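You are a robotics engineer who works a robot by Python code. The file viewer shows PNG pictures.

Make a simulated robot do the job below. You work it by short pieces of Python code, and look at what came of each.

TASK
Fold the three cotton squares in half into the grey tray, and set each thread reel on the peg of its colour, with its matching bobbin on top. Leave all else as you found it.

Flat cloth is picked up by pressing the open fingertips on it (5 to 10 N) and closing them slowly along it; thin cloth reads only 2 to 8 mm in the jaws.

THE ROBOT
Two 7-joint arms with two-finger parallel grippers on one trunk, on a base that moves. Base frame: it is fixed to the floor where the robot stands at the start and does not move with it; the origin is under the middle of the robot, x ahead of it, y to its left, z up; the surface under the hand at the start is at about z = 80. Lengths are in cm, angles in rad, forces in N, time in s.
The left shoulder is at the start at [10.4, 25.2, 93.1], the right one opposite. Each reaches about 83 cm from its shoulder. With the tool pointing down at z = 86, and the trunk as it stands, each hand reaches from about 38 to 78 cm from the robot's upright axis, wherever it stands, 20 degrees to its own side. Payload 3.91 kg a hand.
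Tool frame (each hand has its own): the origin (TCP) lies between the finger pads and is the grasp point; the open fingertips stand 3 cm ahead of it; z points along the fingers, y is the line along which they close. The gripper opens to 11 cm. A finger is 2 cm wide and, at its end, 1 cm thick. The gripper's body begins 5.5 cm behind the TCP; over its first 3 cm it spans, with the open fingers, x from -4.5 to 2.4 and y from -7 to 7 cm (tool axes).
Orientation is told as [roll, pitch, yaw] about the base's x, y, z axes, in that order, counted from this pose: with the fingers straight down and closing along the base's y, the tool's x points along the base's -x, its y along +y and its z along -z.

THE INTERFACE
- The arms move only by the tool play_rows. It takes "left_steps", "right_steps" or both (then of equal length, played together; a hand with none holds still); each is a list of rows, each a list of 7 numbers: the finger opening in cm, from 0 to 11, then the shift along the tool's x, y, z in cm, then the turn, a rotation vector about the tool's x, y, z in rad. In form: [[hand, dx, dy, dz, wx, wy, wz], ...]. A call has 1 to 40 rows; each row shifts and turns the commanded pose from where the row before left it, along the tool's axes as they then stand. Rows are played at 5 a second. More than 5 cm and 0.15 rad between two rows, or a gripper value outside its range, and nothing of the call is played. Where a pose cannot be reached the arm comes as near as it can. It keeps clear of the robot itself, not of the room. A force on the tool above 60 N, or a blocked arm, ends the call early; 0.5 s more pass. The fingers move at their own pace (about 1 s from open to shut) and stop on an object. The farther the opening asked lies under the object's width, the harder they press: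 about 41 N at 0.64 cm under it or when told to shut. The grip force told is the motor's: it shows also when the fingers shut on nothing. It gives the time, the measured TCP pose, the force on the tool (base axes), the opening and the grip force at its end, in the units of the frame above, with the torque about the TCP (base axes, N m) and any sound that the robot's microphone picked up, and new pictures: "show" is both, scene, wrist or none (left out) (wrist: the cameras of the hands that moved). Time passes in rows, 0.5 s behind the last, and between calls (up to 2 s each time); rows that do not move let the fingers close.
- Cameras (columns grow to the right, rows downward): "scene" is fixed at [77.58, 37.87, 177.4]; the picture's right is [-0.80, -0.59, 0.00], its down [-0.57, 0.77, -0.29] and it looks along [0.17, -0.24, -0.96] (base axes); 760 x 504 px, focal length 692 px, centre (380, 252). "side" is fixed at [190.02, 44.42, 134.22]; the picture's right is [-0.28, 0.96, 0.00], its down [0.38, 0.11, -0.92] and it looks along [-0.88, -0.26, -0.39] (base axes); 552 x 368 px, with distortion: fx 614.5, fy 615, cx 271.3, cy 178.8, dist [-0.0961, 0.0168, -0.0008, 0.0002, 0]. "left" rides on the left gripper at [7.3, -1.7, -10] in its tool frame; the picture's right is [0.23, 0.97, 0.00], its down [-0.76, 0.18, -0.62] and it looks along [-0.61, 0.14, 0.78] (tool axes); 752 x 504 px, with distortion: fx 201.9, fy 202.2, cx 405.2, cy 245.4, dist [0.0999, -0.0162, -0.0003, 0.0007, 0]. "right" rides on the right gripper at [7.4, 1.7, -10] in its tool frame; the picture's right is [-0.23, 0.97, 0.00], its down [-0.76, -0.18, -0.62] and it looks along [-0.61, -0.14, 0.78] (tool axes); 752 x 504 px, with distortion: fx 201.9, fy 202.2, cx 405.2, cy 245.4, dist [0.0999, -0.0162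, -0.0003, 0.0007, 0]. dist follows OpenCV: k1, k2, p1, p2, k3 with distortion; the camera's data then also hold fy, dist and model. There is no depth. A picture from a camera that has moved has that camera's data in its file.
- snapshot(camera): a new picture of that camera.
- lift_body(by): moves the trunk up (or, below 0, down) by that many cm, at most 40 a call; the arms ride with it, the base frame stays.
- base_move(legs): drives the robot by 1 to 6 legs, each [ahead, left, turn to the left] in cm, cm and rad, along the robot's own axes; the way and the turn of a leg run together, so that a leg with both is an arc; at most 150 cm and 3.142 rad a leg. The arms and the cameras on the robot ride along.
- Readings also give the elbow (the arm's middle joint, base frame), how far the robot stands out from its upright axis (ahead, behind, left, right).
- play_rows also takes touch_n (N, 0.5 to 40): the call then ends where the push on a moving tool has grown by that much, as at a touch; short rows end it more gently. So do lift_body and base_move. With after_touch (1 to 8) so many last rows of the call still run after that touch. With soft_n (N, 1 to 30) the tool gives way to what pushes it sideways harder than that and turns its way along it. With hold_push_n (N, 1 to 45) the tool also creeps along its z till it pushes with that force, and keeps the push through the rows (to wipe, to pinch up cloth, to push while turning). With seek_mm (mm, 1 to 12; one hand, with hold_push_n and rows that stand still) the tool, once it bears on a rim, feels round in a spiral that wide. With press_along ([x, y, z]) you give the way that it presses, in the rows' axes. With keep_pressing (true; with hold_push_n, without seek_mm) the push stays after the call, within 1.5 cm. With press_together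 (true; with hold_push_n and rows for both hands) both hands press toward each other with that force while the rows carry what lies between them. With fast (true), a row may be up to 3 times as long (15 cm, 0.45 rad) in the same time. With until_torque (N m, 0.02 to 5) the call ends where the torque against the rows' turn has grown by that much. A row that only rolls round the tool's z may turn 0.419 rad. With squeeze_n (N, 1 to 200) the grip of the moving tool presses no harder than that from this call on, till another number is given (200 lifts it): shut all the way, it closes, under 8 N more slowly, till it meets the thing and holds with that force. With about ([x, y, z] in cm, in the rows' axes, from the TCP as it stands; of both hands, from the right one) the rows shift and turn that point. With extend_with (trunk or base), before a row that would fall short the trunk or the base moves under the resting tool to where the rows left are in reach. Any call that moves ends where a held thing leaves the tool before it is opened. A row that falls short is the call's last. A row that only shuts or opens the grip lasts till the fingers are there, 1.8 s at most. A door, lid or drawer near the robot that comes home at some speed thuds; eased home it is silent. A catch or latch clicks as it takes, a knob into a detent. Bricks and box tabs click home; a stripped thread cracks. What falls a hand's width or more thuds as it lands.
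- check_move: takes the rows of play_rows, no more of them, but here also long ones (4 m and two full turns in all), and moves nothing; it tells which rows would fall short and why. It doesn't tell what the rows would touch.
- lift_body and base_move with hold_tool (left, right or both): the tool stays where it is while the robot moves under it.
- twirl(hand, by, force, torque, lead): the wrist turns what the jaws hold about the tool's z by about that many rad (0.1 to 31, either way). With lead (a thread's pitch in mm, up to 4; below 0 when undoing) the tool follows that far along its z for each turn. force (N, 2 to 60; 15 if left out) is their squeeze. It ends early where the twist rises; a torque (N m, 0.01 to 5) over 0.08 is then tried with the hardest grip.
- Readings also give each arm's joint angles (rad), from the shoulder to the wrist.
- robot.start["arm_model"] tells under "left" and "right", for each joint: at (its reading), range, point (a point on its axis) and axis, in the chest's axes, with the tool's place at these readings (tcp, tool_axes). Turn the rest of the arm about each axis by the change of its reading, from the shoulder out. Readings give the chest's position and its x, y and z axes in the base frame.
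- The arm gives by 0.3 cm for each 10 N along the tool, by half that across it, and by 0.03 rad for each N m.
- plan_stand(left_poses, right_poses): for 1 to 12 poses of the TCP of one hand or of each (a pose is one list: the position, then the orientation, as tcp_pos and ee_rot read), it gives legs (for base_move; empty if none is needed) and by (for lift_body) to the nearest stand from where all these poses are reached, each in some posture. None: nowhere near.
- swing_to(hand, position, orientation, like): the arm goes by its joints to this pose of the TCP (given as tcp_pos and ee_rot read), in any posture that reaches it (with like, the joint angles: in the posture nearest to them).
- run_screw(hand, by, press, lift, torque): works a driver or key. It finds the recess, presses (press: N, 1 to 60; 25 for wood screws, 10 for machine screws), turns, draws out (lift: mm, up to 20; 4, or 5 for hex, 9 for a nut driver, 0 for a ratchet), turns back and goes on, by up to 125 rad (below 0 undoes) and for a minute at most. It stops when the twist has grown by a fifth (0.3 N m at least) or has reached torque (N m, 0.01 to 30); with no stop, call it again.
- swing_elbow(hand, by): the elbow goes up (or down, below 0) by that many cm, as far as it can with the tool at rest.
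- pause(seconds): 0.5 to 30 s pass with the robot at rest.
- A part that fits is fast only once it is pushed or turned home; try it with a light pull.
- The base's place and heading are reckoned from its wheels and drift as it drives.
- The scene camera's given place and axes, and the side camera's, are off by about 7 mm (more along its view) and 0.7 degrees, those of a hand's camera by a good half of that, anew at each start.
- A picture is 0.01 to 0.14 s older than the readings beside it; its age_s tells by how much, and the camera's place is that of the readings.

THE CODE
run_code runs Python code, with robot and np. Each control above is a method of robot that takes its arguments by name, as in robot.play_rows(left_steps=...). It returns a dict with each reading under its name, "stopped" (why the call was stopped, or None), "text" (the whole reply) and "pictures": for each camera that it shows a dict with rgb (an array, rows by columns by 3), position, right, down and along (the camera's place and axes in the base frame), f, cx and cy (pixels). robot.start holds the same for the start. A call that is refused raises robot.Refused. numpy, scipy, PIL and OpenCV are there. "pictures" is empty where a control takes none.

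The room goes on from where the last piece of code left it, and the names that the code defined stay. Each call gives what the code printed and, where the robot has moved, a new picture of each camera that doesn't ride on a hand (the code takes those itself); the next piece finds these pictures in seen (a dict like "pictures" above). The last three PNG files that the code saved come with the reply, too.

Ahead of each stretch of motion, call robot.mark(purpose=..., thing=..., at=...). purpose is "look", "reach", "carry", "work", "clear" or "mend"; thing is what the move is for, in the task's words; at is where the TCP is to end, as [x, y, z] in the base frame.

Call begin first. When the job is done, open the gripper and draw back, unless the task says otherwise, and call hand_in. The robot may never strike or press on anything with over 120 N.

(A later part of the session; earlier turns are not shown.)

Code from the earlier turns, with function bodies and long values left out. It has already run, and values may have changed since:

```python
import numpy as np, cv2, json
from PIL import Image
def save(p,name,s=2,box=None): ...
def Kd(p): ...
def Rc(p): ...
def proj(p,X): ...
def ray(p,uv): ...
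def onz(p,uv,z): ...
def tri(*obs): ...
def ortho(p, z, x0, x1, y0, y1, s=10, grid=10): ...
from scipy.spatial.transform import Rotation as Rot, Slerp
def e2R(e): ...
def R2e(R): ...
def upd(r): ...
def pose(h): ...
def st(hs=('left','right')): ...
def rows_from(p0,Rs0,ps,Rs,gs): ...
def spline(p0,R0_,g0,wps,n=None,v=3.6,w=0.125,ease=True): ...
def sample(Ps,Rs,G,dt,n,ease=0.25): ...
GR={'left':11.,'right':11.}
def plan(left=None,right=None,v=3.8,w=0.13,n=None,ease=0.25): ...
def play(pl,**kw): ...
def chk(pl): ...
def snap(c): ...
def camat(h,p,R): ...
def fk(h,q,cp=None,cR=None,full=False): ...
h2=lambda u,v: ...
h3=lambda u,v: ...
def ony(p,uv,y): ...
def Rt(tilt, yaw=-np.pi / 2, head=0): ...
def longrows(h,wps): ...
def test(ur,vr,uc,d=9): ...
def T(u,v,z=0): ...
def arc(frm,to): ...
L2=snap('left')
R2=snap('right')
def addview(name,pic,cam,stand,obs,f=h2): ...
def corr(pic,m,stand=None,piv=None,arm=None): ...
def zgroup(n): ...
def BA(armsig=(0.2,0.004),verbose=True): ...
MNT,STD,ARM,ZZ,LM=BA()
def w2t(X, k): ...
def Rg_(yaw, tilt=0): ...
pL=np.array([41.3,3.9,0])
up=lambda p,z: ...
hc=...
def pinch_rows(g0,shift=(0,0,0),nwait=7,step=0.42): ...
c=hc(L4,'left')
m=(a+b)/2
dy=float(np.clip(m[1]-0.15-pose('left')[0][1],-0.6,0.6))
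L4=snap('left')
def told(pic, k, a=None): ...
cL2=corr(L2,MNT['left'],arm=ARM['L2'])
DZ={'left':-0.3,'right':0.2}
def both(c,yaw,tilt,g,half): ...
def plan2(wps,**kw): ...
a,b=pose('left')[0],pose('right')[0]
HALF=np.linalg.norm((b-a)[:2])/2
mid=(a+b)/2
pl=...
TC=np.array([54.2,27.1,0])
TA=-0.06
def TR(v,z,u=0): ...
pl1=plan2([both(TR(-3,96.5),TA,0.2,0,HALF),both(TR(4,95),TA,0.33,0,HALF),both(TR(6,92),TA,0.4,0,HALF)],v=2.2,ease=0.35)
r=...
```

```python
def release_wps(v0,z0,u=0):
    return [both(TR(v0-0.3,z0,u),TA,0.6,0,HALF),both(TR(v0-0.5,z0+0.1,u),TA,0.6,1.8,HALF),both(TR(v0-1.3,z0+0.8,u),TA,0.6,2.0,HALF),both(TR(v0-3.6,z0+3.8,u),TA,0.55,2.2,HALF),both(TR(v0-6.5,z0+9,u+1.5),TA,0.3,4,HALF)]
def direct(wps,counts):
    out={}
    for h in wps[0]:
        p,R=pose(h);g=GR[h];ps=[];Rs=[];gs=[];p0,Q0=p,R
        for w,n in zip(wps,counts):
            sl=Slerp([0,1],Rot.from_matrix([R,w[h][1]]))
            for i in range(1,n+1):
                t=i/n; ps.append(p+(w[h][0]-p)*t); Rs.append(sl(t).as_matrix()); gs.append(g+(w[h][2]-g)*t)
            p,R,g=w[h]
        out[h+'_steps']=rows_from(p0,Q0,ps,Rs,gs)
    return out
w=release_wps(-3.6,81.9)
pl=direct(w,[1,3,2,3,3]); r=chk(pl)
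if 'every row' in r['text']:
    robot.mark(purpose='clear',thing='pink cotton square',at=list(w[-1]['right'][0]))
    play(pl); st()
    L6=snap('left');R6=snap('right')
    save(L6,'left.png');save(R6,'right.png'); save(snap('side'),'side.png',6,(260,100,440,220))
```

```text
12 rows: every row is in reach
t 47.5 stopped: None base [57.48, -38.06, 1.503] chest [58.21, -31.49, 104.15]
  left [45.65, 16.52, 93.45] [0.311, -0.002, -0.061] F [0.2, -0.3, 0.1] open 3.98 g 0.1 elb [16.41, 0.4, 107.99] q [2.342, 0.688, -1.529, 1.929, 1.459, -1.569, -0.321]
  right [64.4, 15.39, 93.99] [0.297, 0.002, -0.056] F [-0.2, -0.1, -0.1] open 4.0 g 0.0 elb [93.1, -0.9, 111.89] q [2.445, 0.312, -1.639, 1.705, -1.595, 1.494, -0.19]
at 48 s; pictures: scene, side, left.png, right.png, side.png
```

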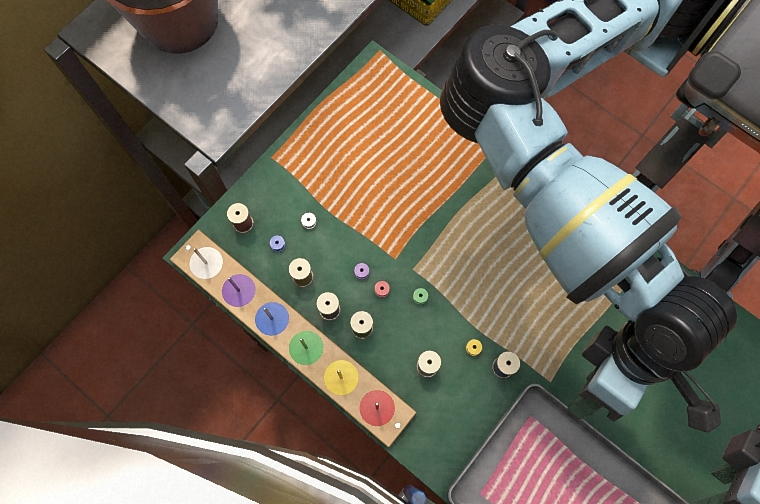

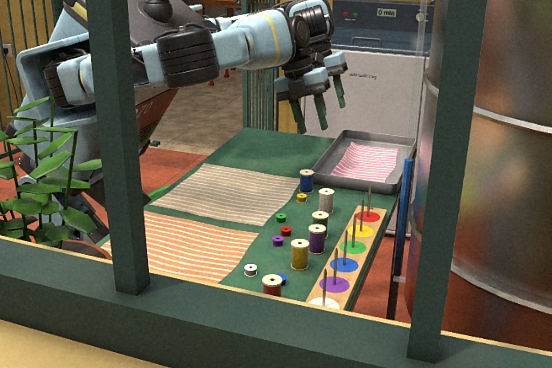

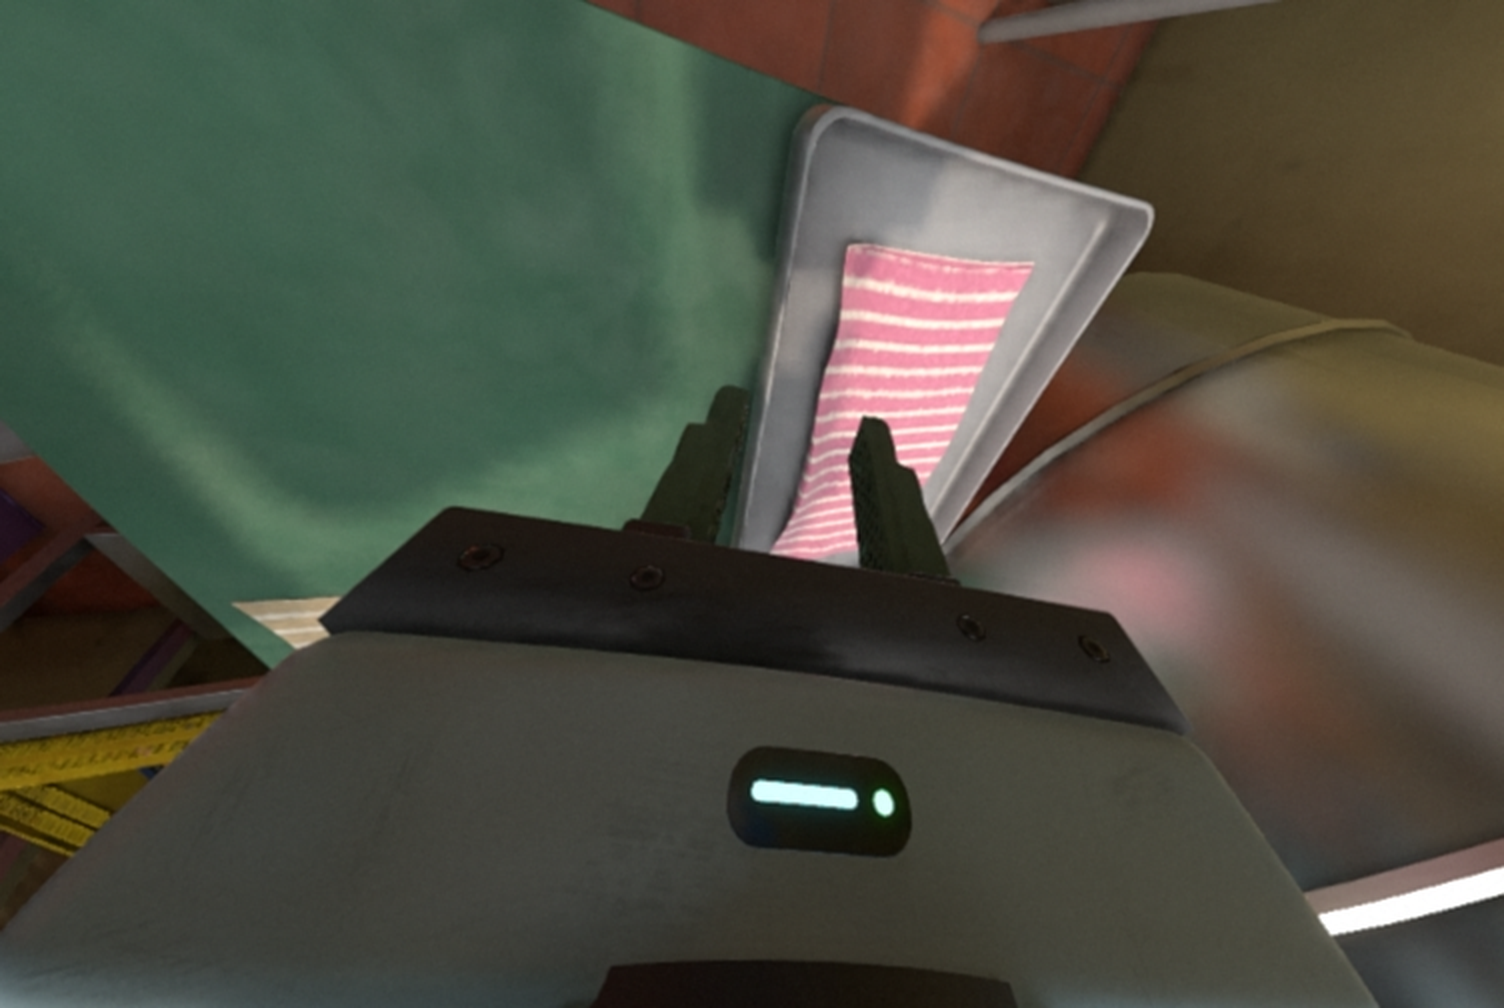

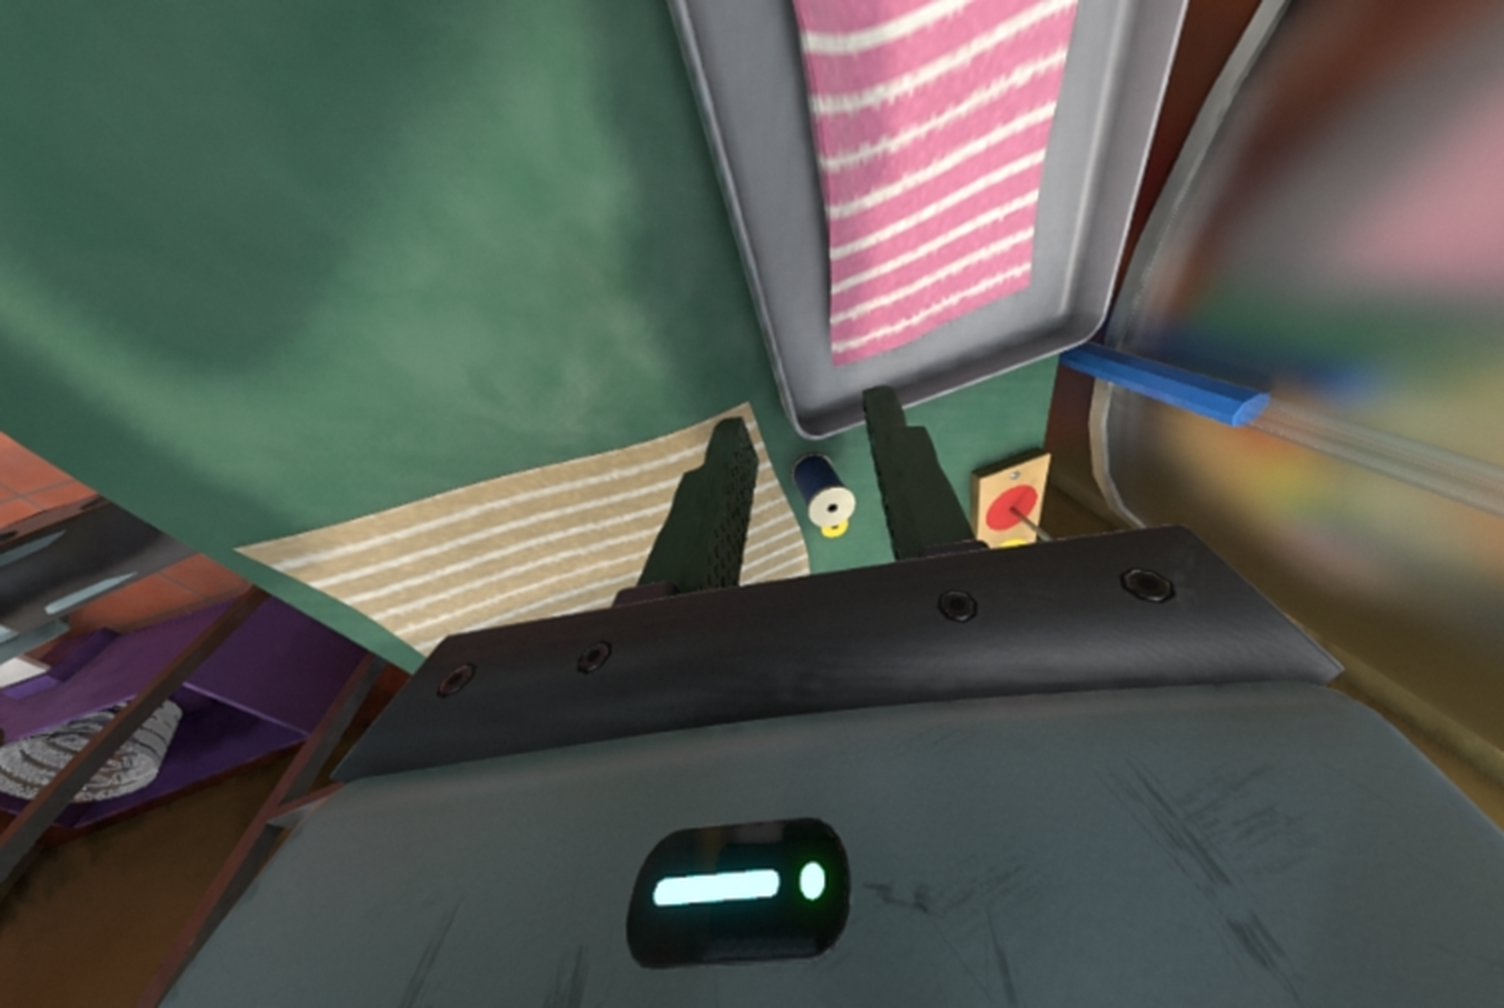

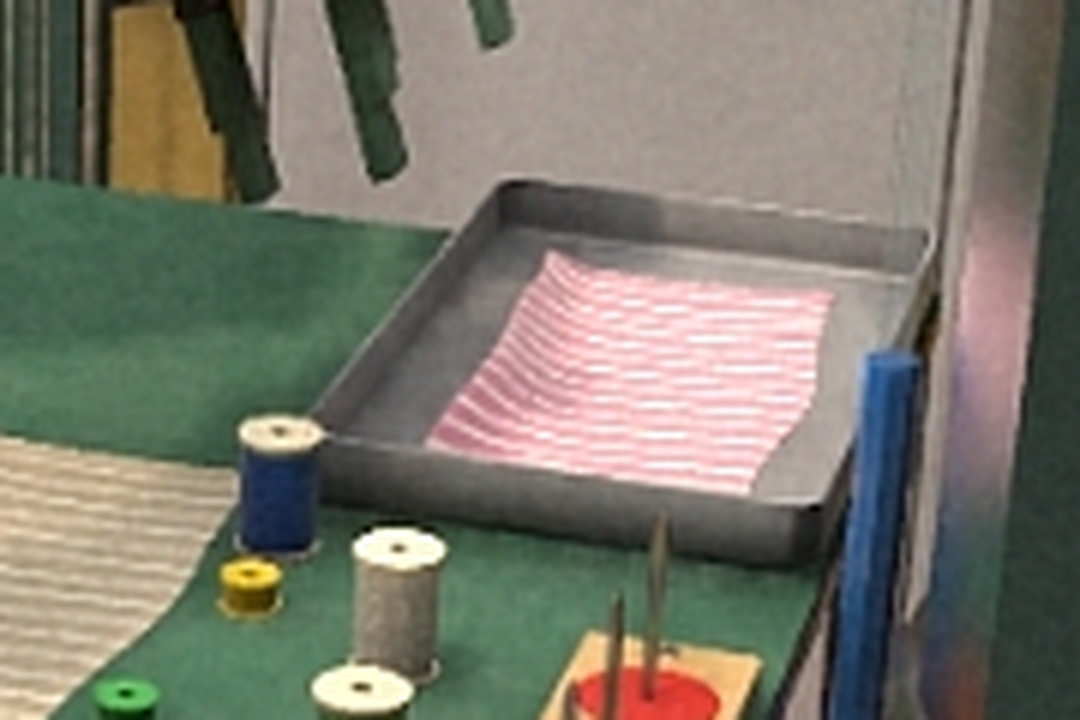

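```python
pL=np.array([69.05,2.05,0]);pR=np.array([87.7,0.65,0]);YW=-0.075;G0=6.5
pl=plan(left=[([58,6,92],Rg_(YW,0.12),6),(up(pL,87.5),Rg_(YW),G0),(up(pL,84.2),Rg_(YW),G0)],right=[([76.7,4.7,92.5],Rg_(YW,0.12),6),(up(pR,88),Rg_(YW),G0),(up(pR,84.7),Rg_(YW),G0)],v=3.0)
r=chk(pl)
if 'every row' in r['text']:
    robot.mark(purpose='reach',thing='tan cotton square',at=list(up(pR,83.4)))
    play(pl); st()
    L7=snap('left');R7=snap('right')
    save(L7,'left.png');save(R7,'right.png')
    Image.fromarray(np.hstack([ortho(hc(L7,'left'),79.9,58,88,-16,20,s=20,grid=5),ortho(hc(R7,'right'),80.4,76,106,-16,20,s=20,grid=5)])).save('o1.png')
```

```text
13 rows: every row is in reach
t 50.8 stopped: None base [57.49, -38.06, 1.503] chest [58.22, -31.49, 104.14]
  left [69.12, 2.15, 84.15] [-0.003, 0.002, -0.073] F [0.2, -0.1, 0.4] open 6.36 g 0.1 elb [38.4, 4.99, 103.9] q [2.196, 0.005, -1.595, 1.691, 1.6, -1.545, 0.113]
  right [87.72, 0.66, 84.59] [0.007, -0.002, -0.082] F [0.2, 0.4, 0.1] open 6.4 g 0.0 elb [113.3, -16.58, 104.98] q [2.309, 1.119, -1.714, 2.274, -1.541, 1.518, -0.41]
at 51 s; pictures: scene, side, left.png, right.png, o1.png
```

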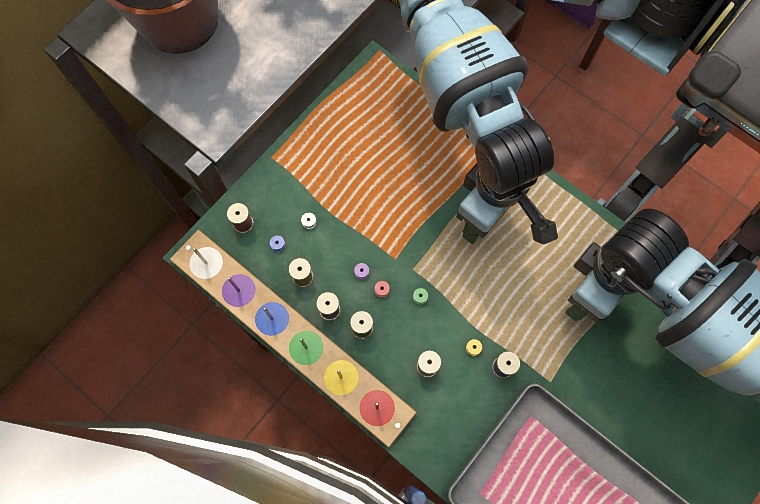

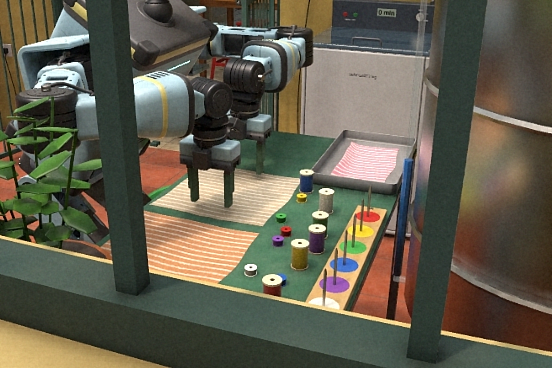

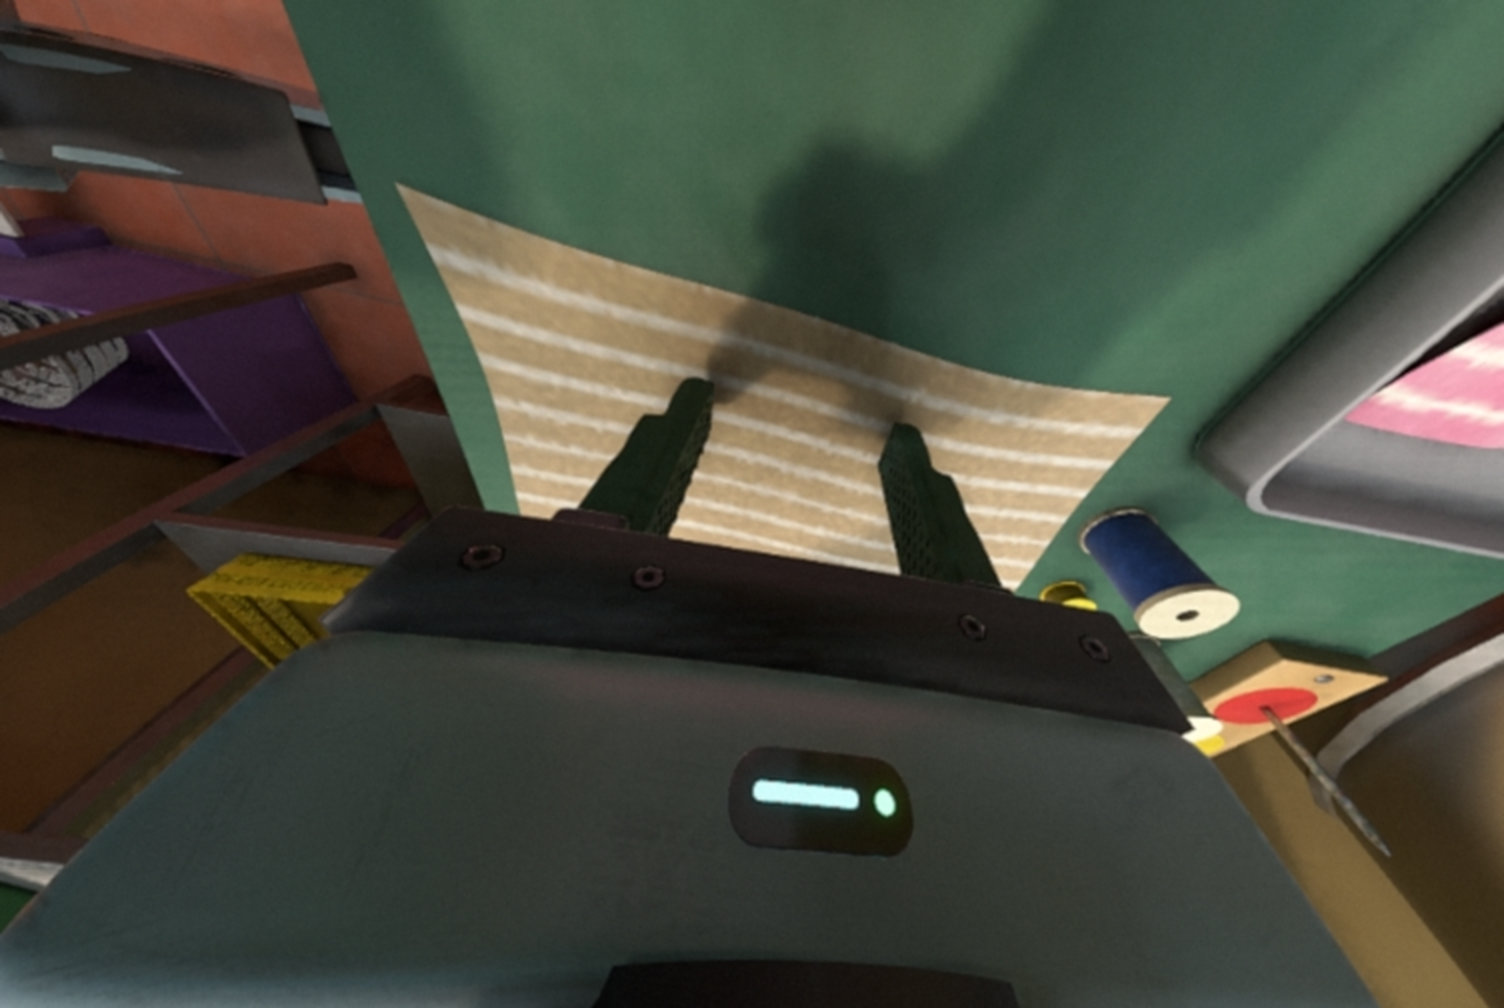

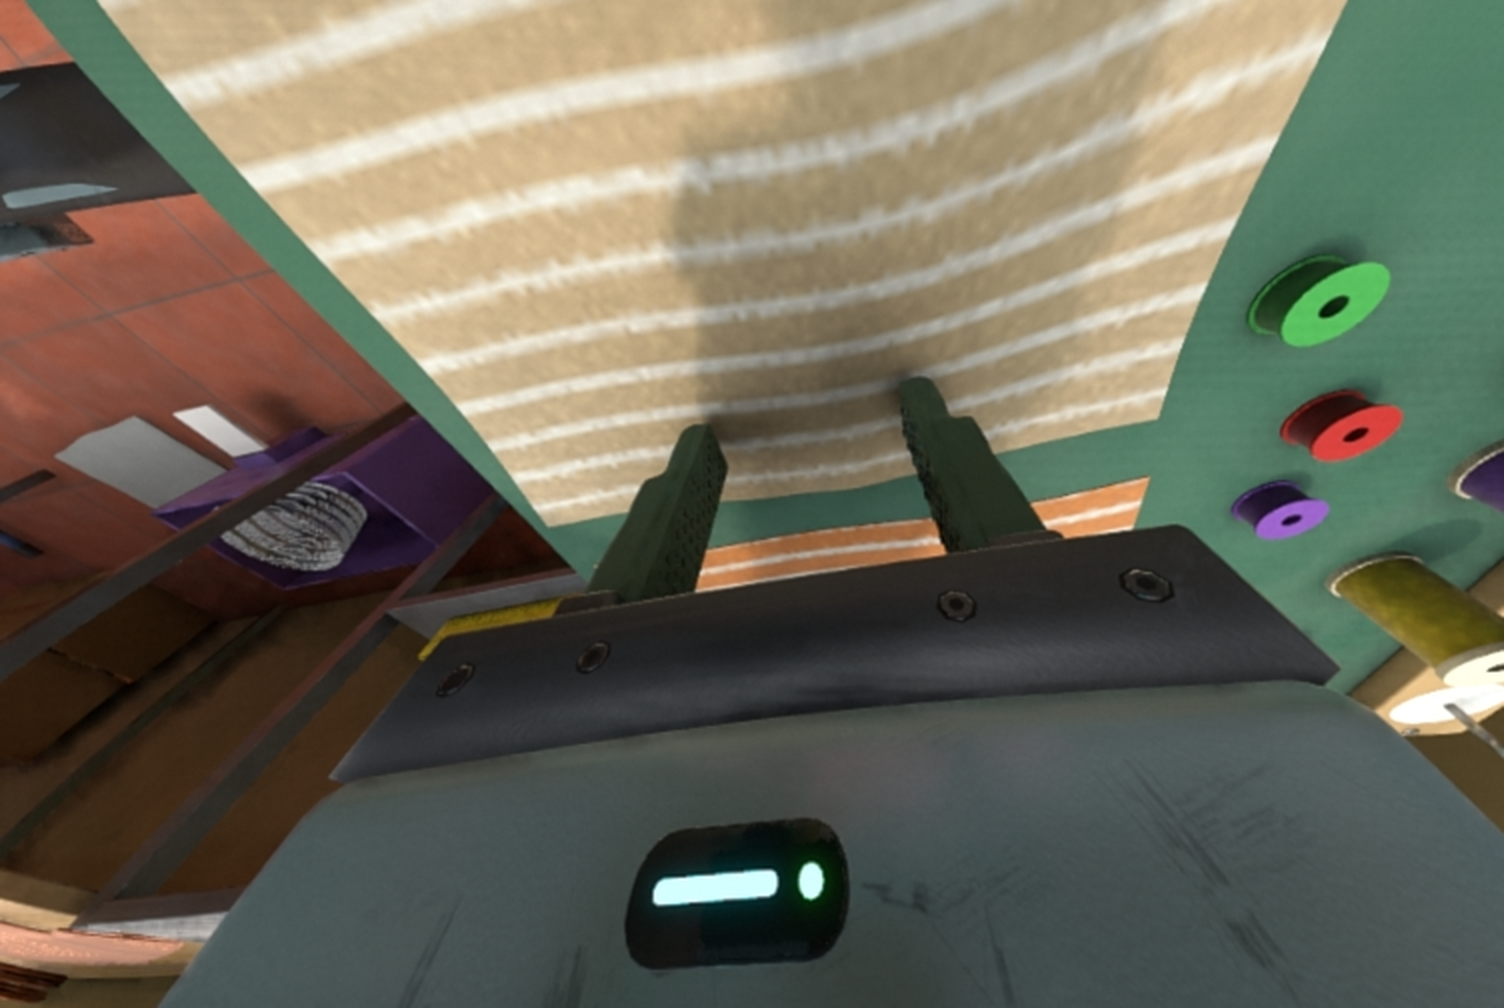

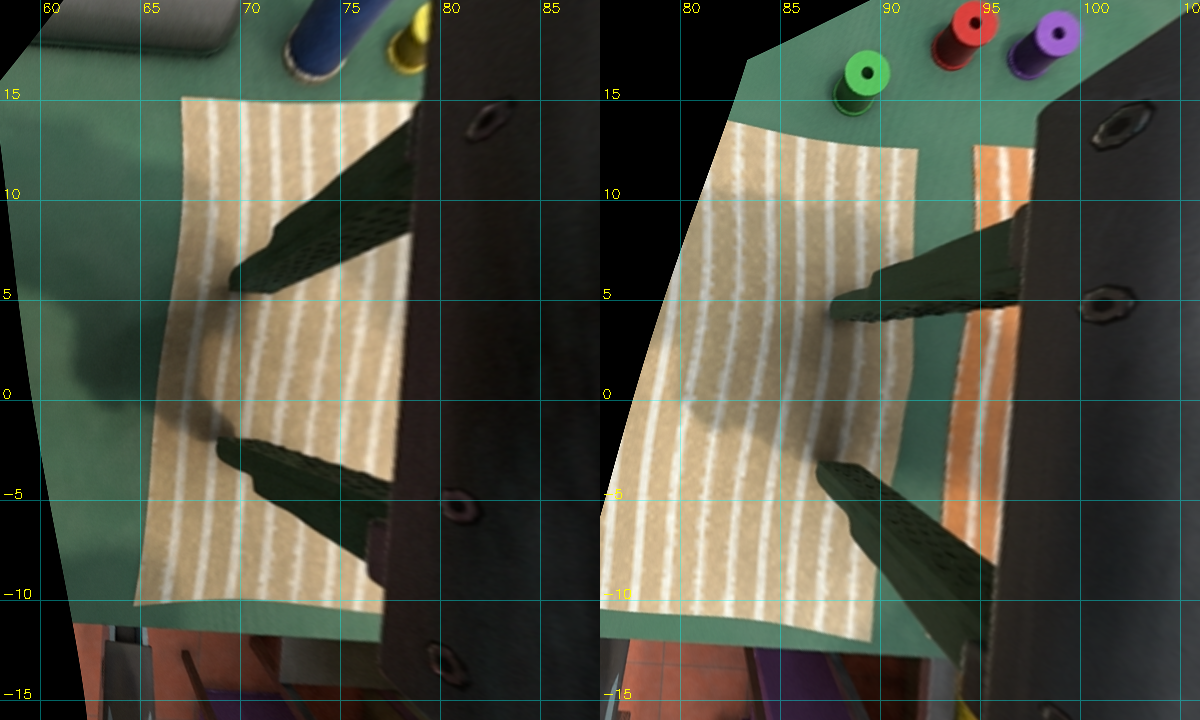

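```python
robot.mark(purpose='work',thing='tan cotton square',at=list(up(pR,83.4)))
r=play(dict(left_steps=pinch_rows(G0,(0,0.45,0.8),nwait=4,step=0.45),right_steps=pinch_rows(G0,(0,0.25,0.8),nwait=4,step=0.45)),hold_push_n=9); st()
L8=snap('left');R8=snap('right')
save(L8,'left.png');save(R8,'right.png'); save(snap('side'),'side.png',5,(130,120,360,260))
```

```text
t 59.9 stopped: None base [57.49, -38.06, 1.503] chest [58.19, -31.52, 104.14]
  left [69.19, 2.64, 82.87] [0.002, -0.005, -0.07] F [1.2, 0.6, 9.0] open 0.36 g 4.4 elb [38.4, 5.02, 103.11] q [2.169, 0.007, -1.609, 1.681, 1.569, -1.529, 0.105]
  right [87.67, 1.02, 83.44] [0.017, -0.002, -0.077] F [-0.3, 4.6, 8.6] open 0.48 g 7.6 elb [113.2, -16.4, 104.52] q [2.274, 1.115, -1.717, 2.265, -1.581, 1.497, -0.417]
at 60 s; pictures: scene, side, left.png, right.png, side.png
```

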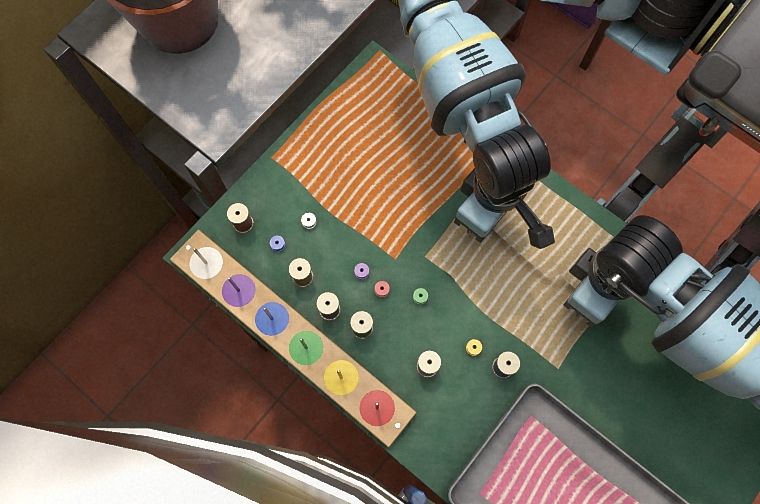

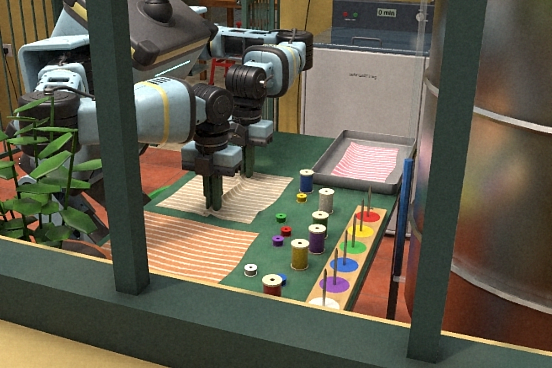

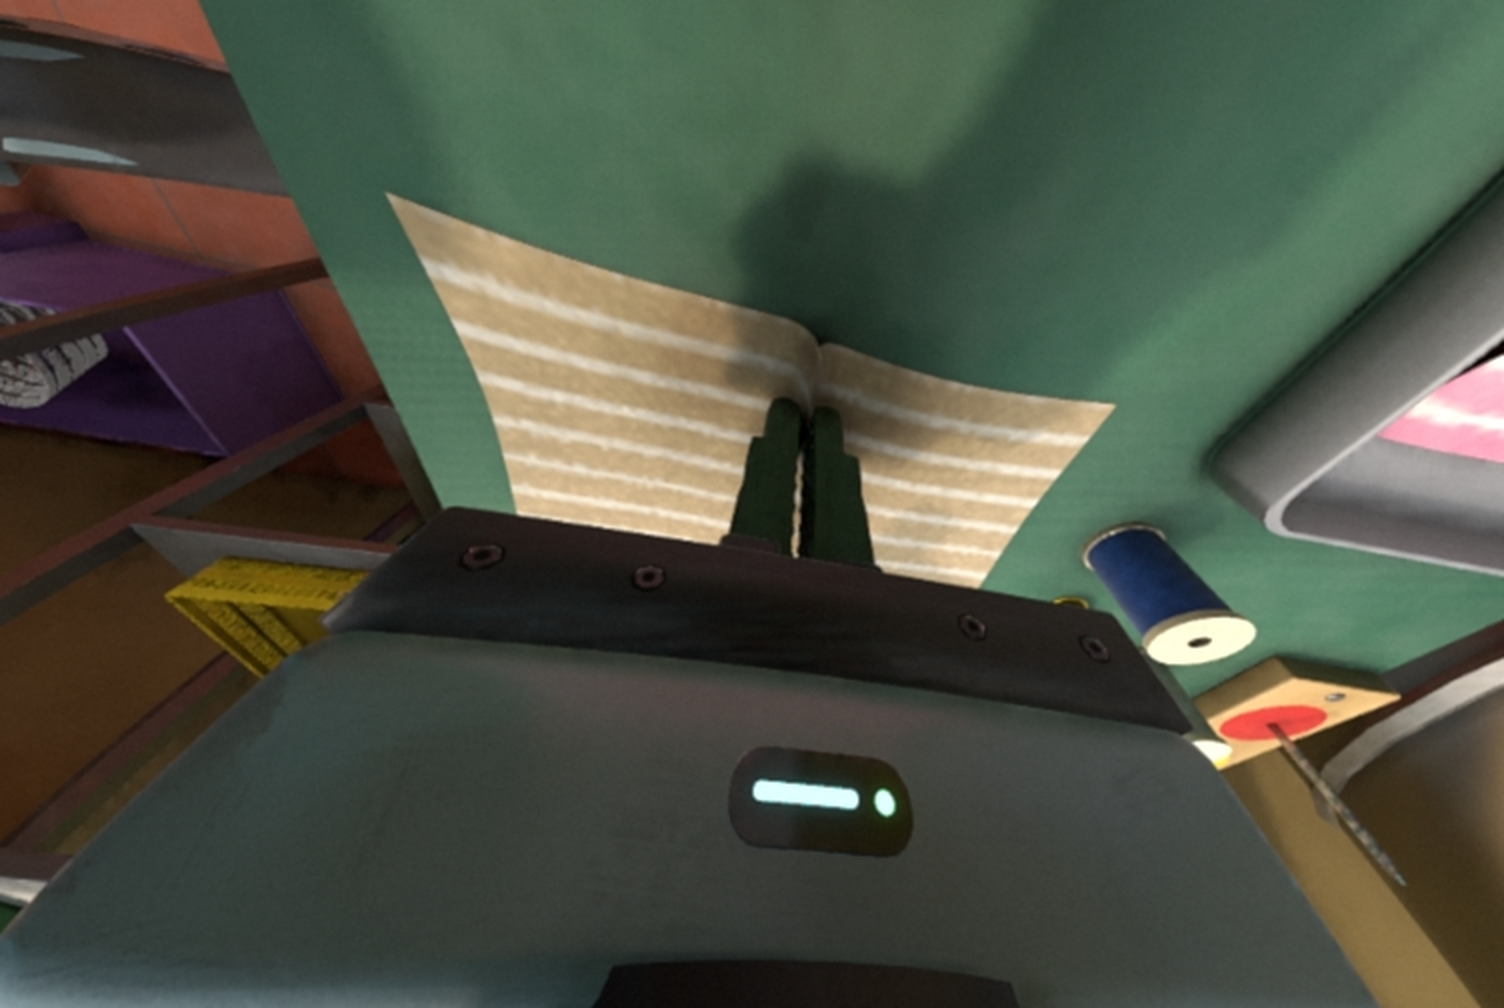

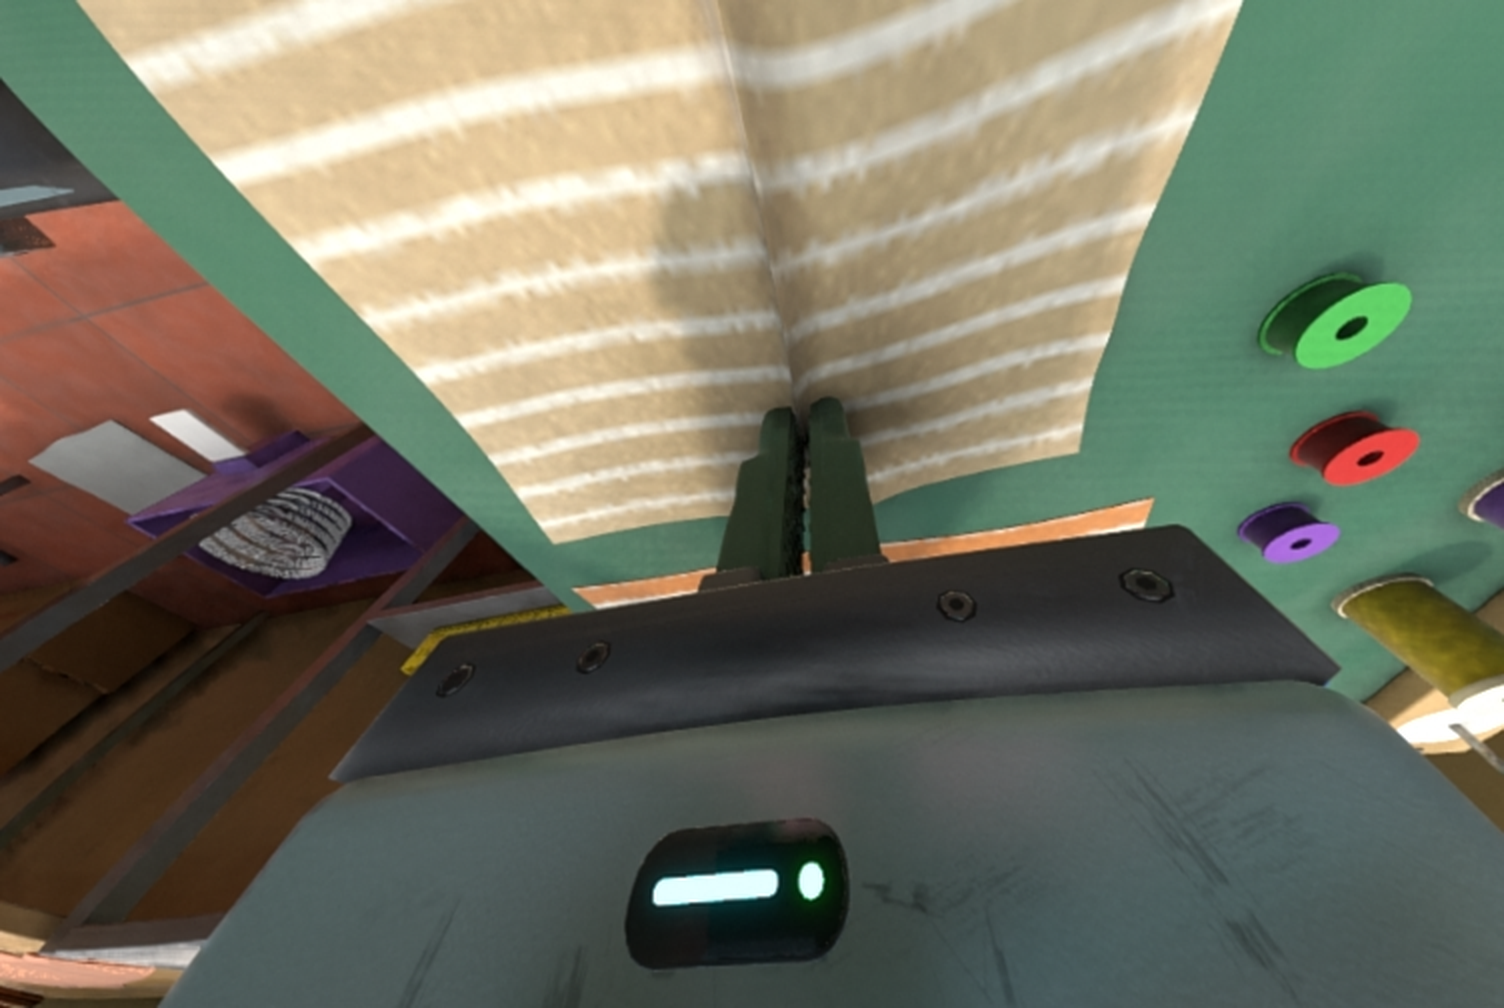

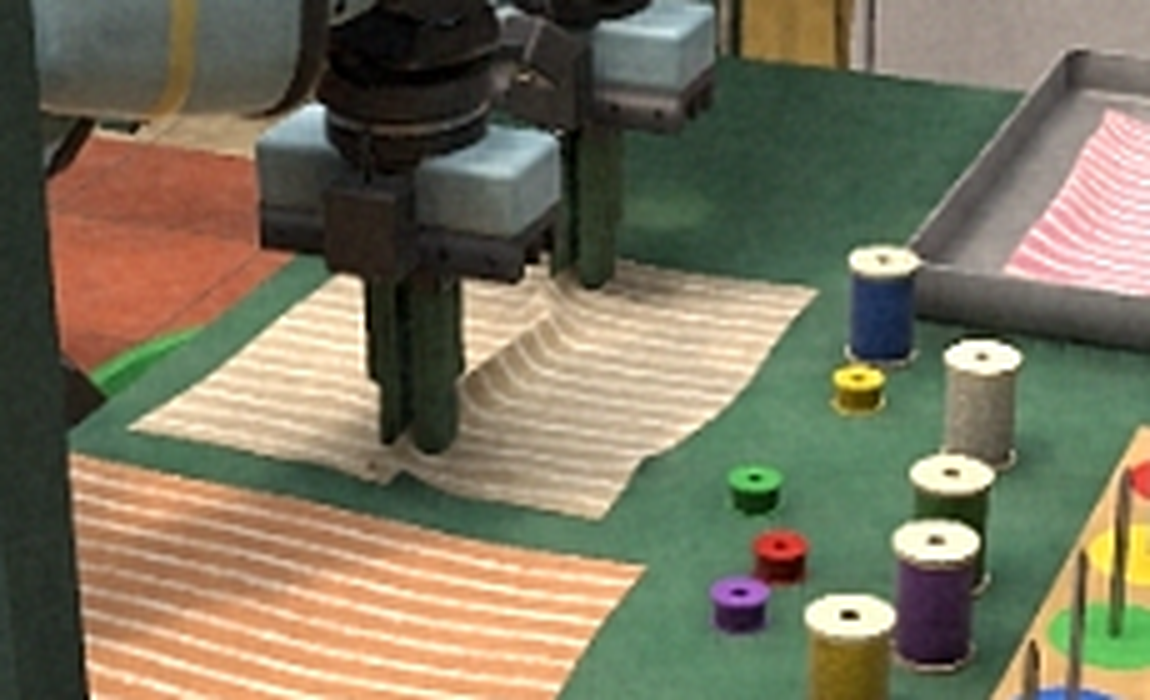

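```python
r=robot.snapshot(camera='left'); print(r['text'])
for pic,h,z,pts in((L8,'left',79.9,[(386,192),(1115,405),(806,410)]),(R8,'right',80.4,[(555,545),(1080,452),(800,410)]),(L7,'left',79.9,[(396,182),(1170,398)]),(R7,'right',80.4,[(548,526),(1159,418)])):
    print(h,[np.round(onz(hc(pic,h),h2(*p),z),2) for p in pts])
Image.fromarray(np.hstack([ortho(hc(L8,'left'),79.9,58,88,-16,20,s=20,grid=5),ortho(hc(R8,'right'),80.4,76,106,-16,20,s=20,grid=5)])).save('o1.png')
```

```text
taken
left [array([64.77, -9.06, 79.9 ]), array([67.17, 12.87, 79.9 ]), array([68.89,  2.24, 79.9 ])]
right [array([ 89.67, -10.71,  80.4 ]), array([91.56, 10.04, 80.4 ]), array([86.8 ,  1.05, 80.4 ])]
left [array([ 64.63, -10.24,  79.9 ]), array([67.07, 15.16, 79.9 ])]
right [array([ 89.47, -12.04,  80.4 ]), array([91.88, 12.61, 80.4 ])]
at 60 s; pictures: o1.png
```

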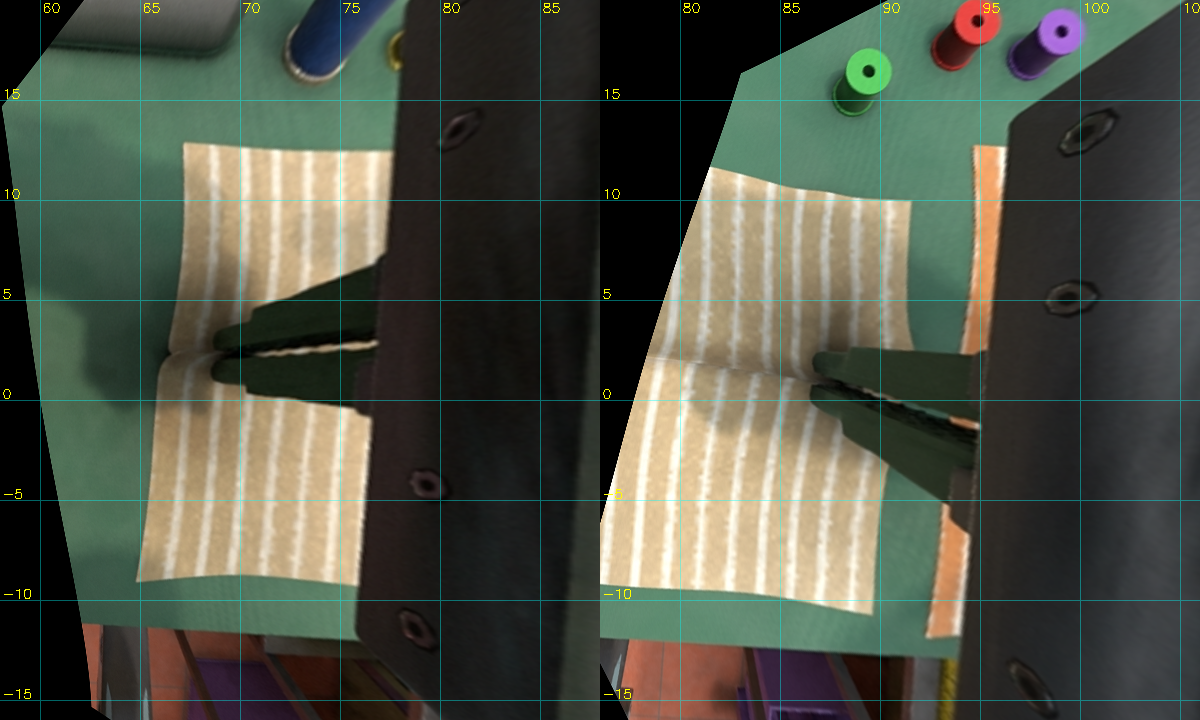

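```python
robot.mark(purpose='mend',thing='tan cotton square',at=[87.7,0.0,84.8])
Rr=[[0,0,0,-0.7,0,0,0],[2.5,0,0,-0.7,0,0,0],[5,0,-0.4,-0.3,0,0,0],[5,0,-0.5,0,0,0,0]]
Lr=[[0,0,0,-0.4,0,0,0],[0,0,0,-0.5,0,0,0],[0,0,0,-0.5,0,0,0],[0,0,0,-0.3,0,0,0]]
play(dict(left_steps=Lr,right_steps=Rr)); st()
L8=snap('left');R8=snap('right')
save(R8,'right.png'); save(snap('side'),'side.png',5,(130,120,360,260))
Image.fromarray(np.hstack([ortho(hc(L8,'left'),79.9,58,88,-16,20,s=20,grid=5),ortho(hc(R8,'right'),80.4,76,106,-16,20,s=20,grid=5)])).save('o1.png')
```

```text
t 61.1 stopped: None base [57.48, -38.06, 1.503] chest [58.22, -31.49, 104.13]
  left [69.13, 2.56, 84.17] [-0.004, 0.002, -0.07] F [0.3, -0.1, -0.2] open 0.18 g 41.0 elb [38.4, 4.99, 103.71] q [2.187, 0.005, -1.587, 1.679, 1.593, -1.555, 0.103]
  right [87.63, -0.01, 84.72] [0.005, 0.0, -0.077] F [0.1, 0.4, -0.2] open 4.96 g 0.1 elb [113.5, -16.99, 104.79] q [2.295, 1.133, -1.691, 2.297, -1.538, 1.529, -0.403]
at 61 s; pictures: scene, side, right.png, side.png, o1.png
```

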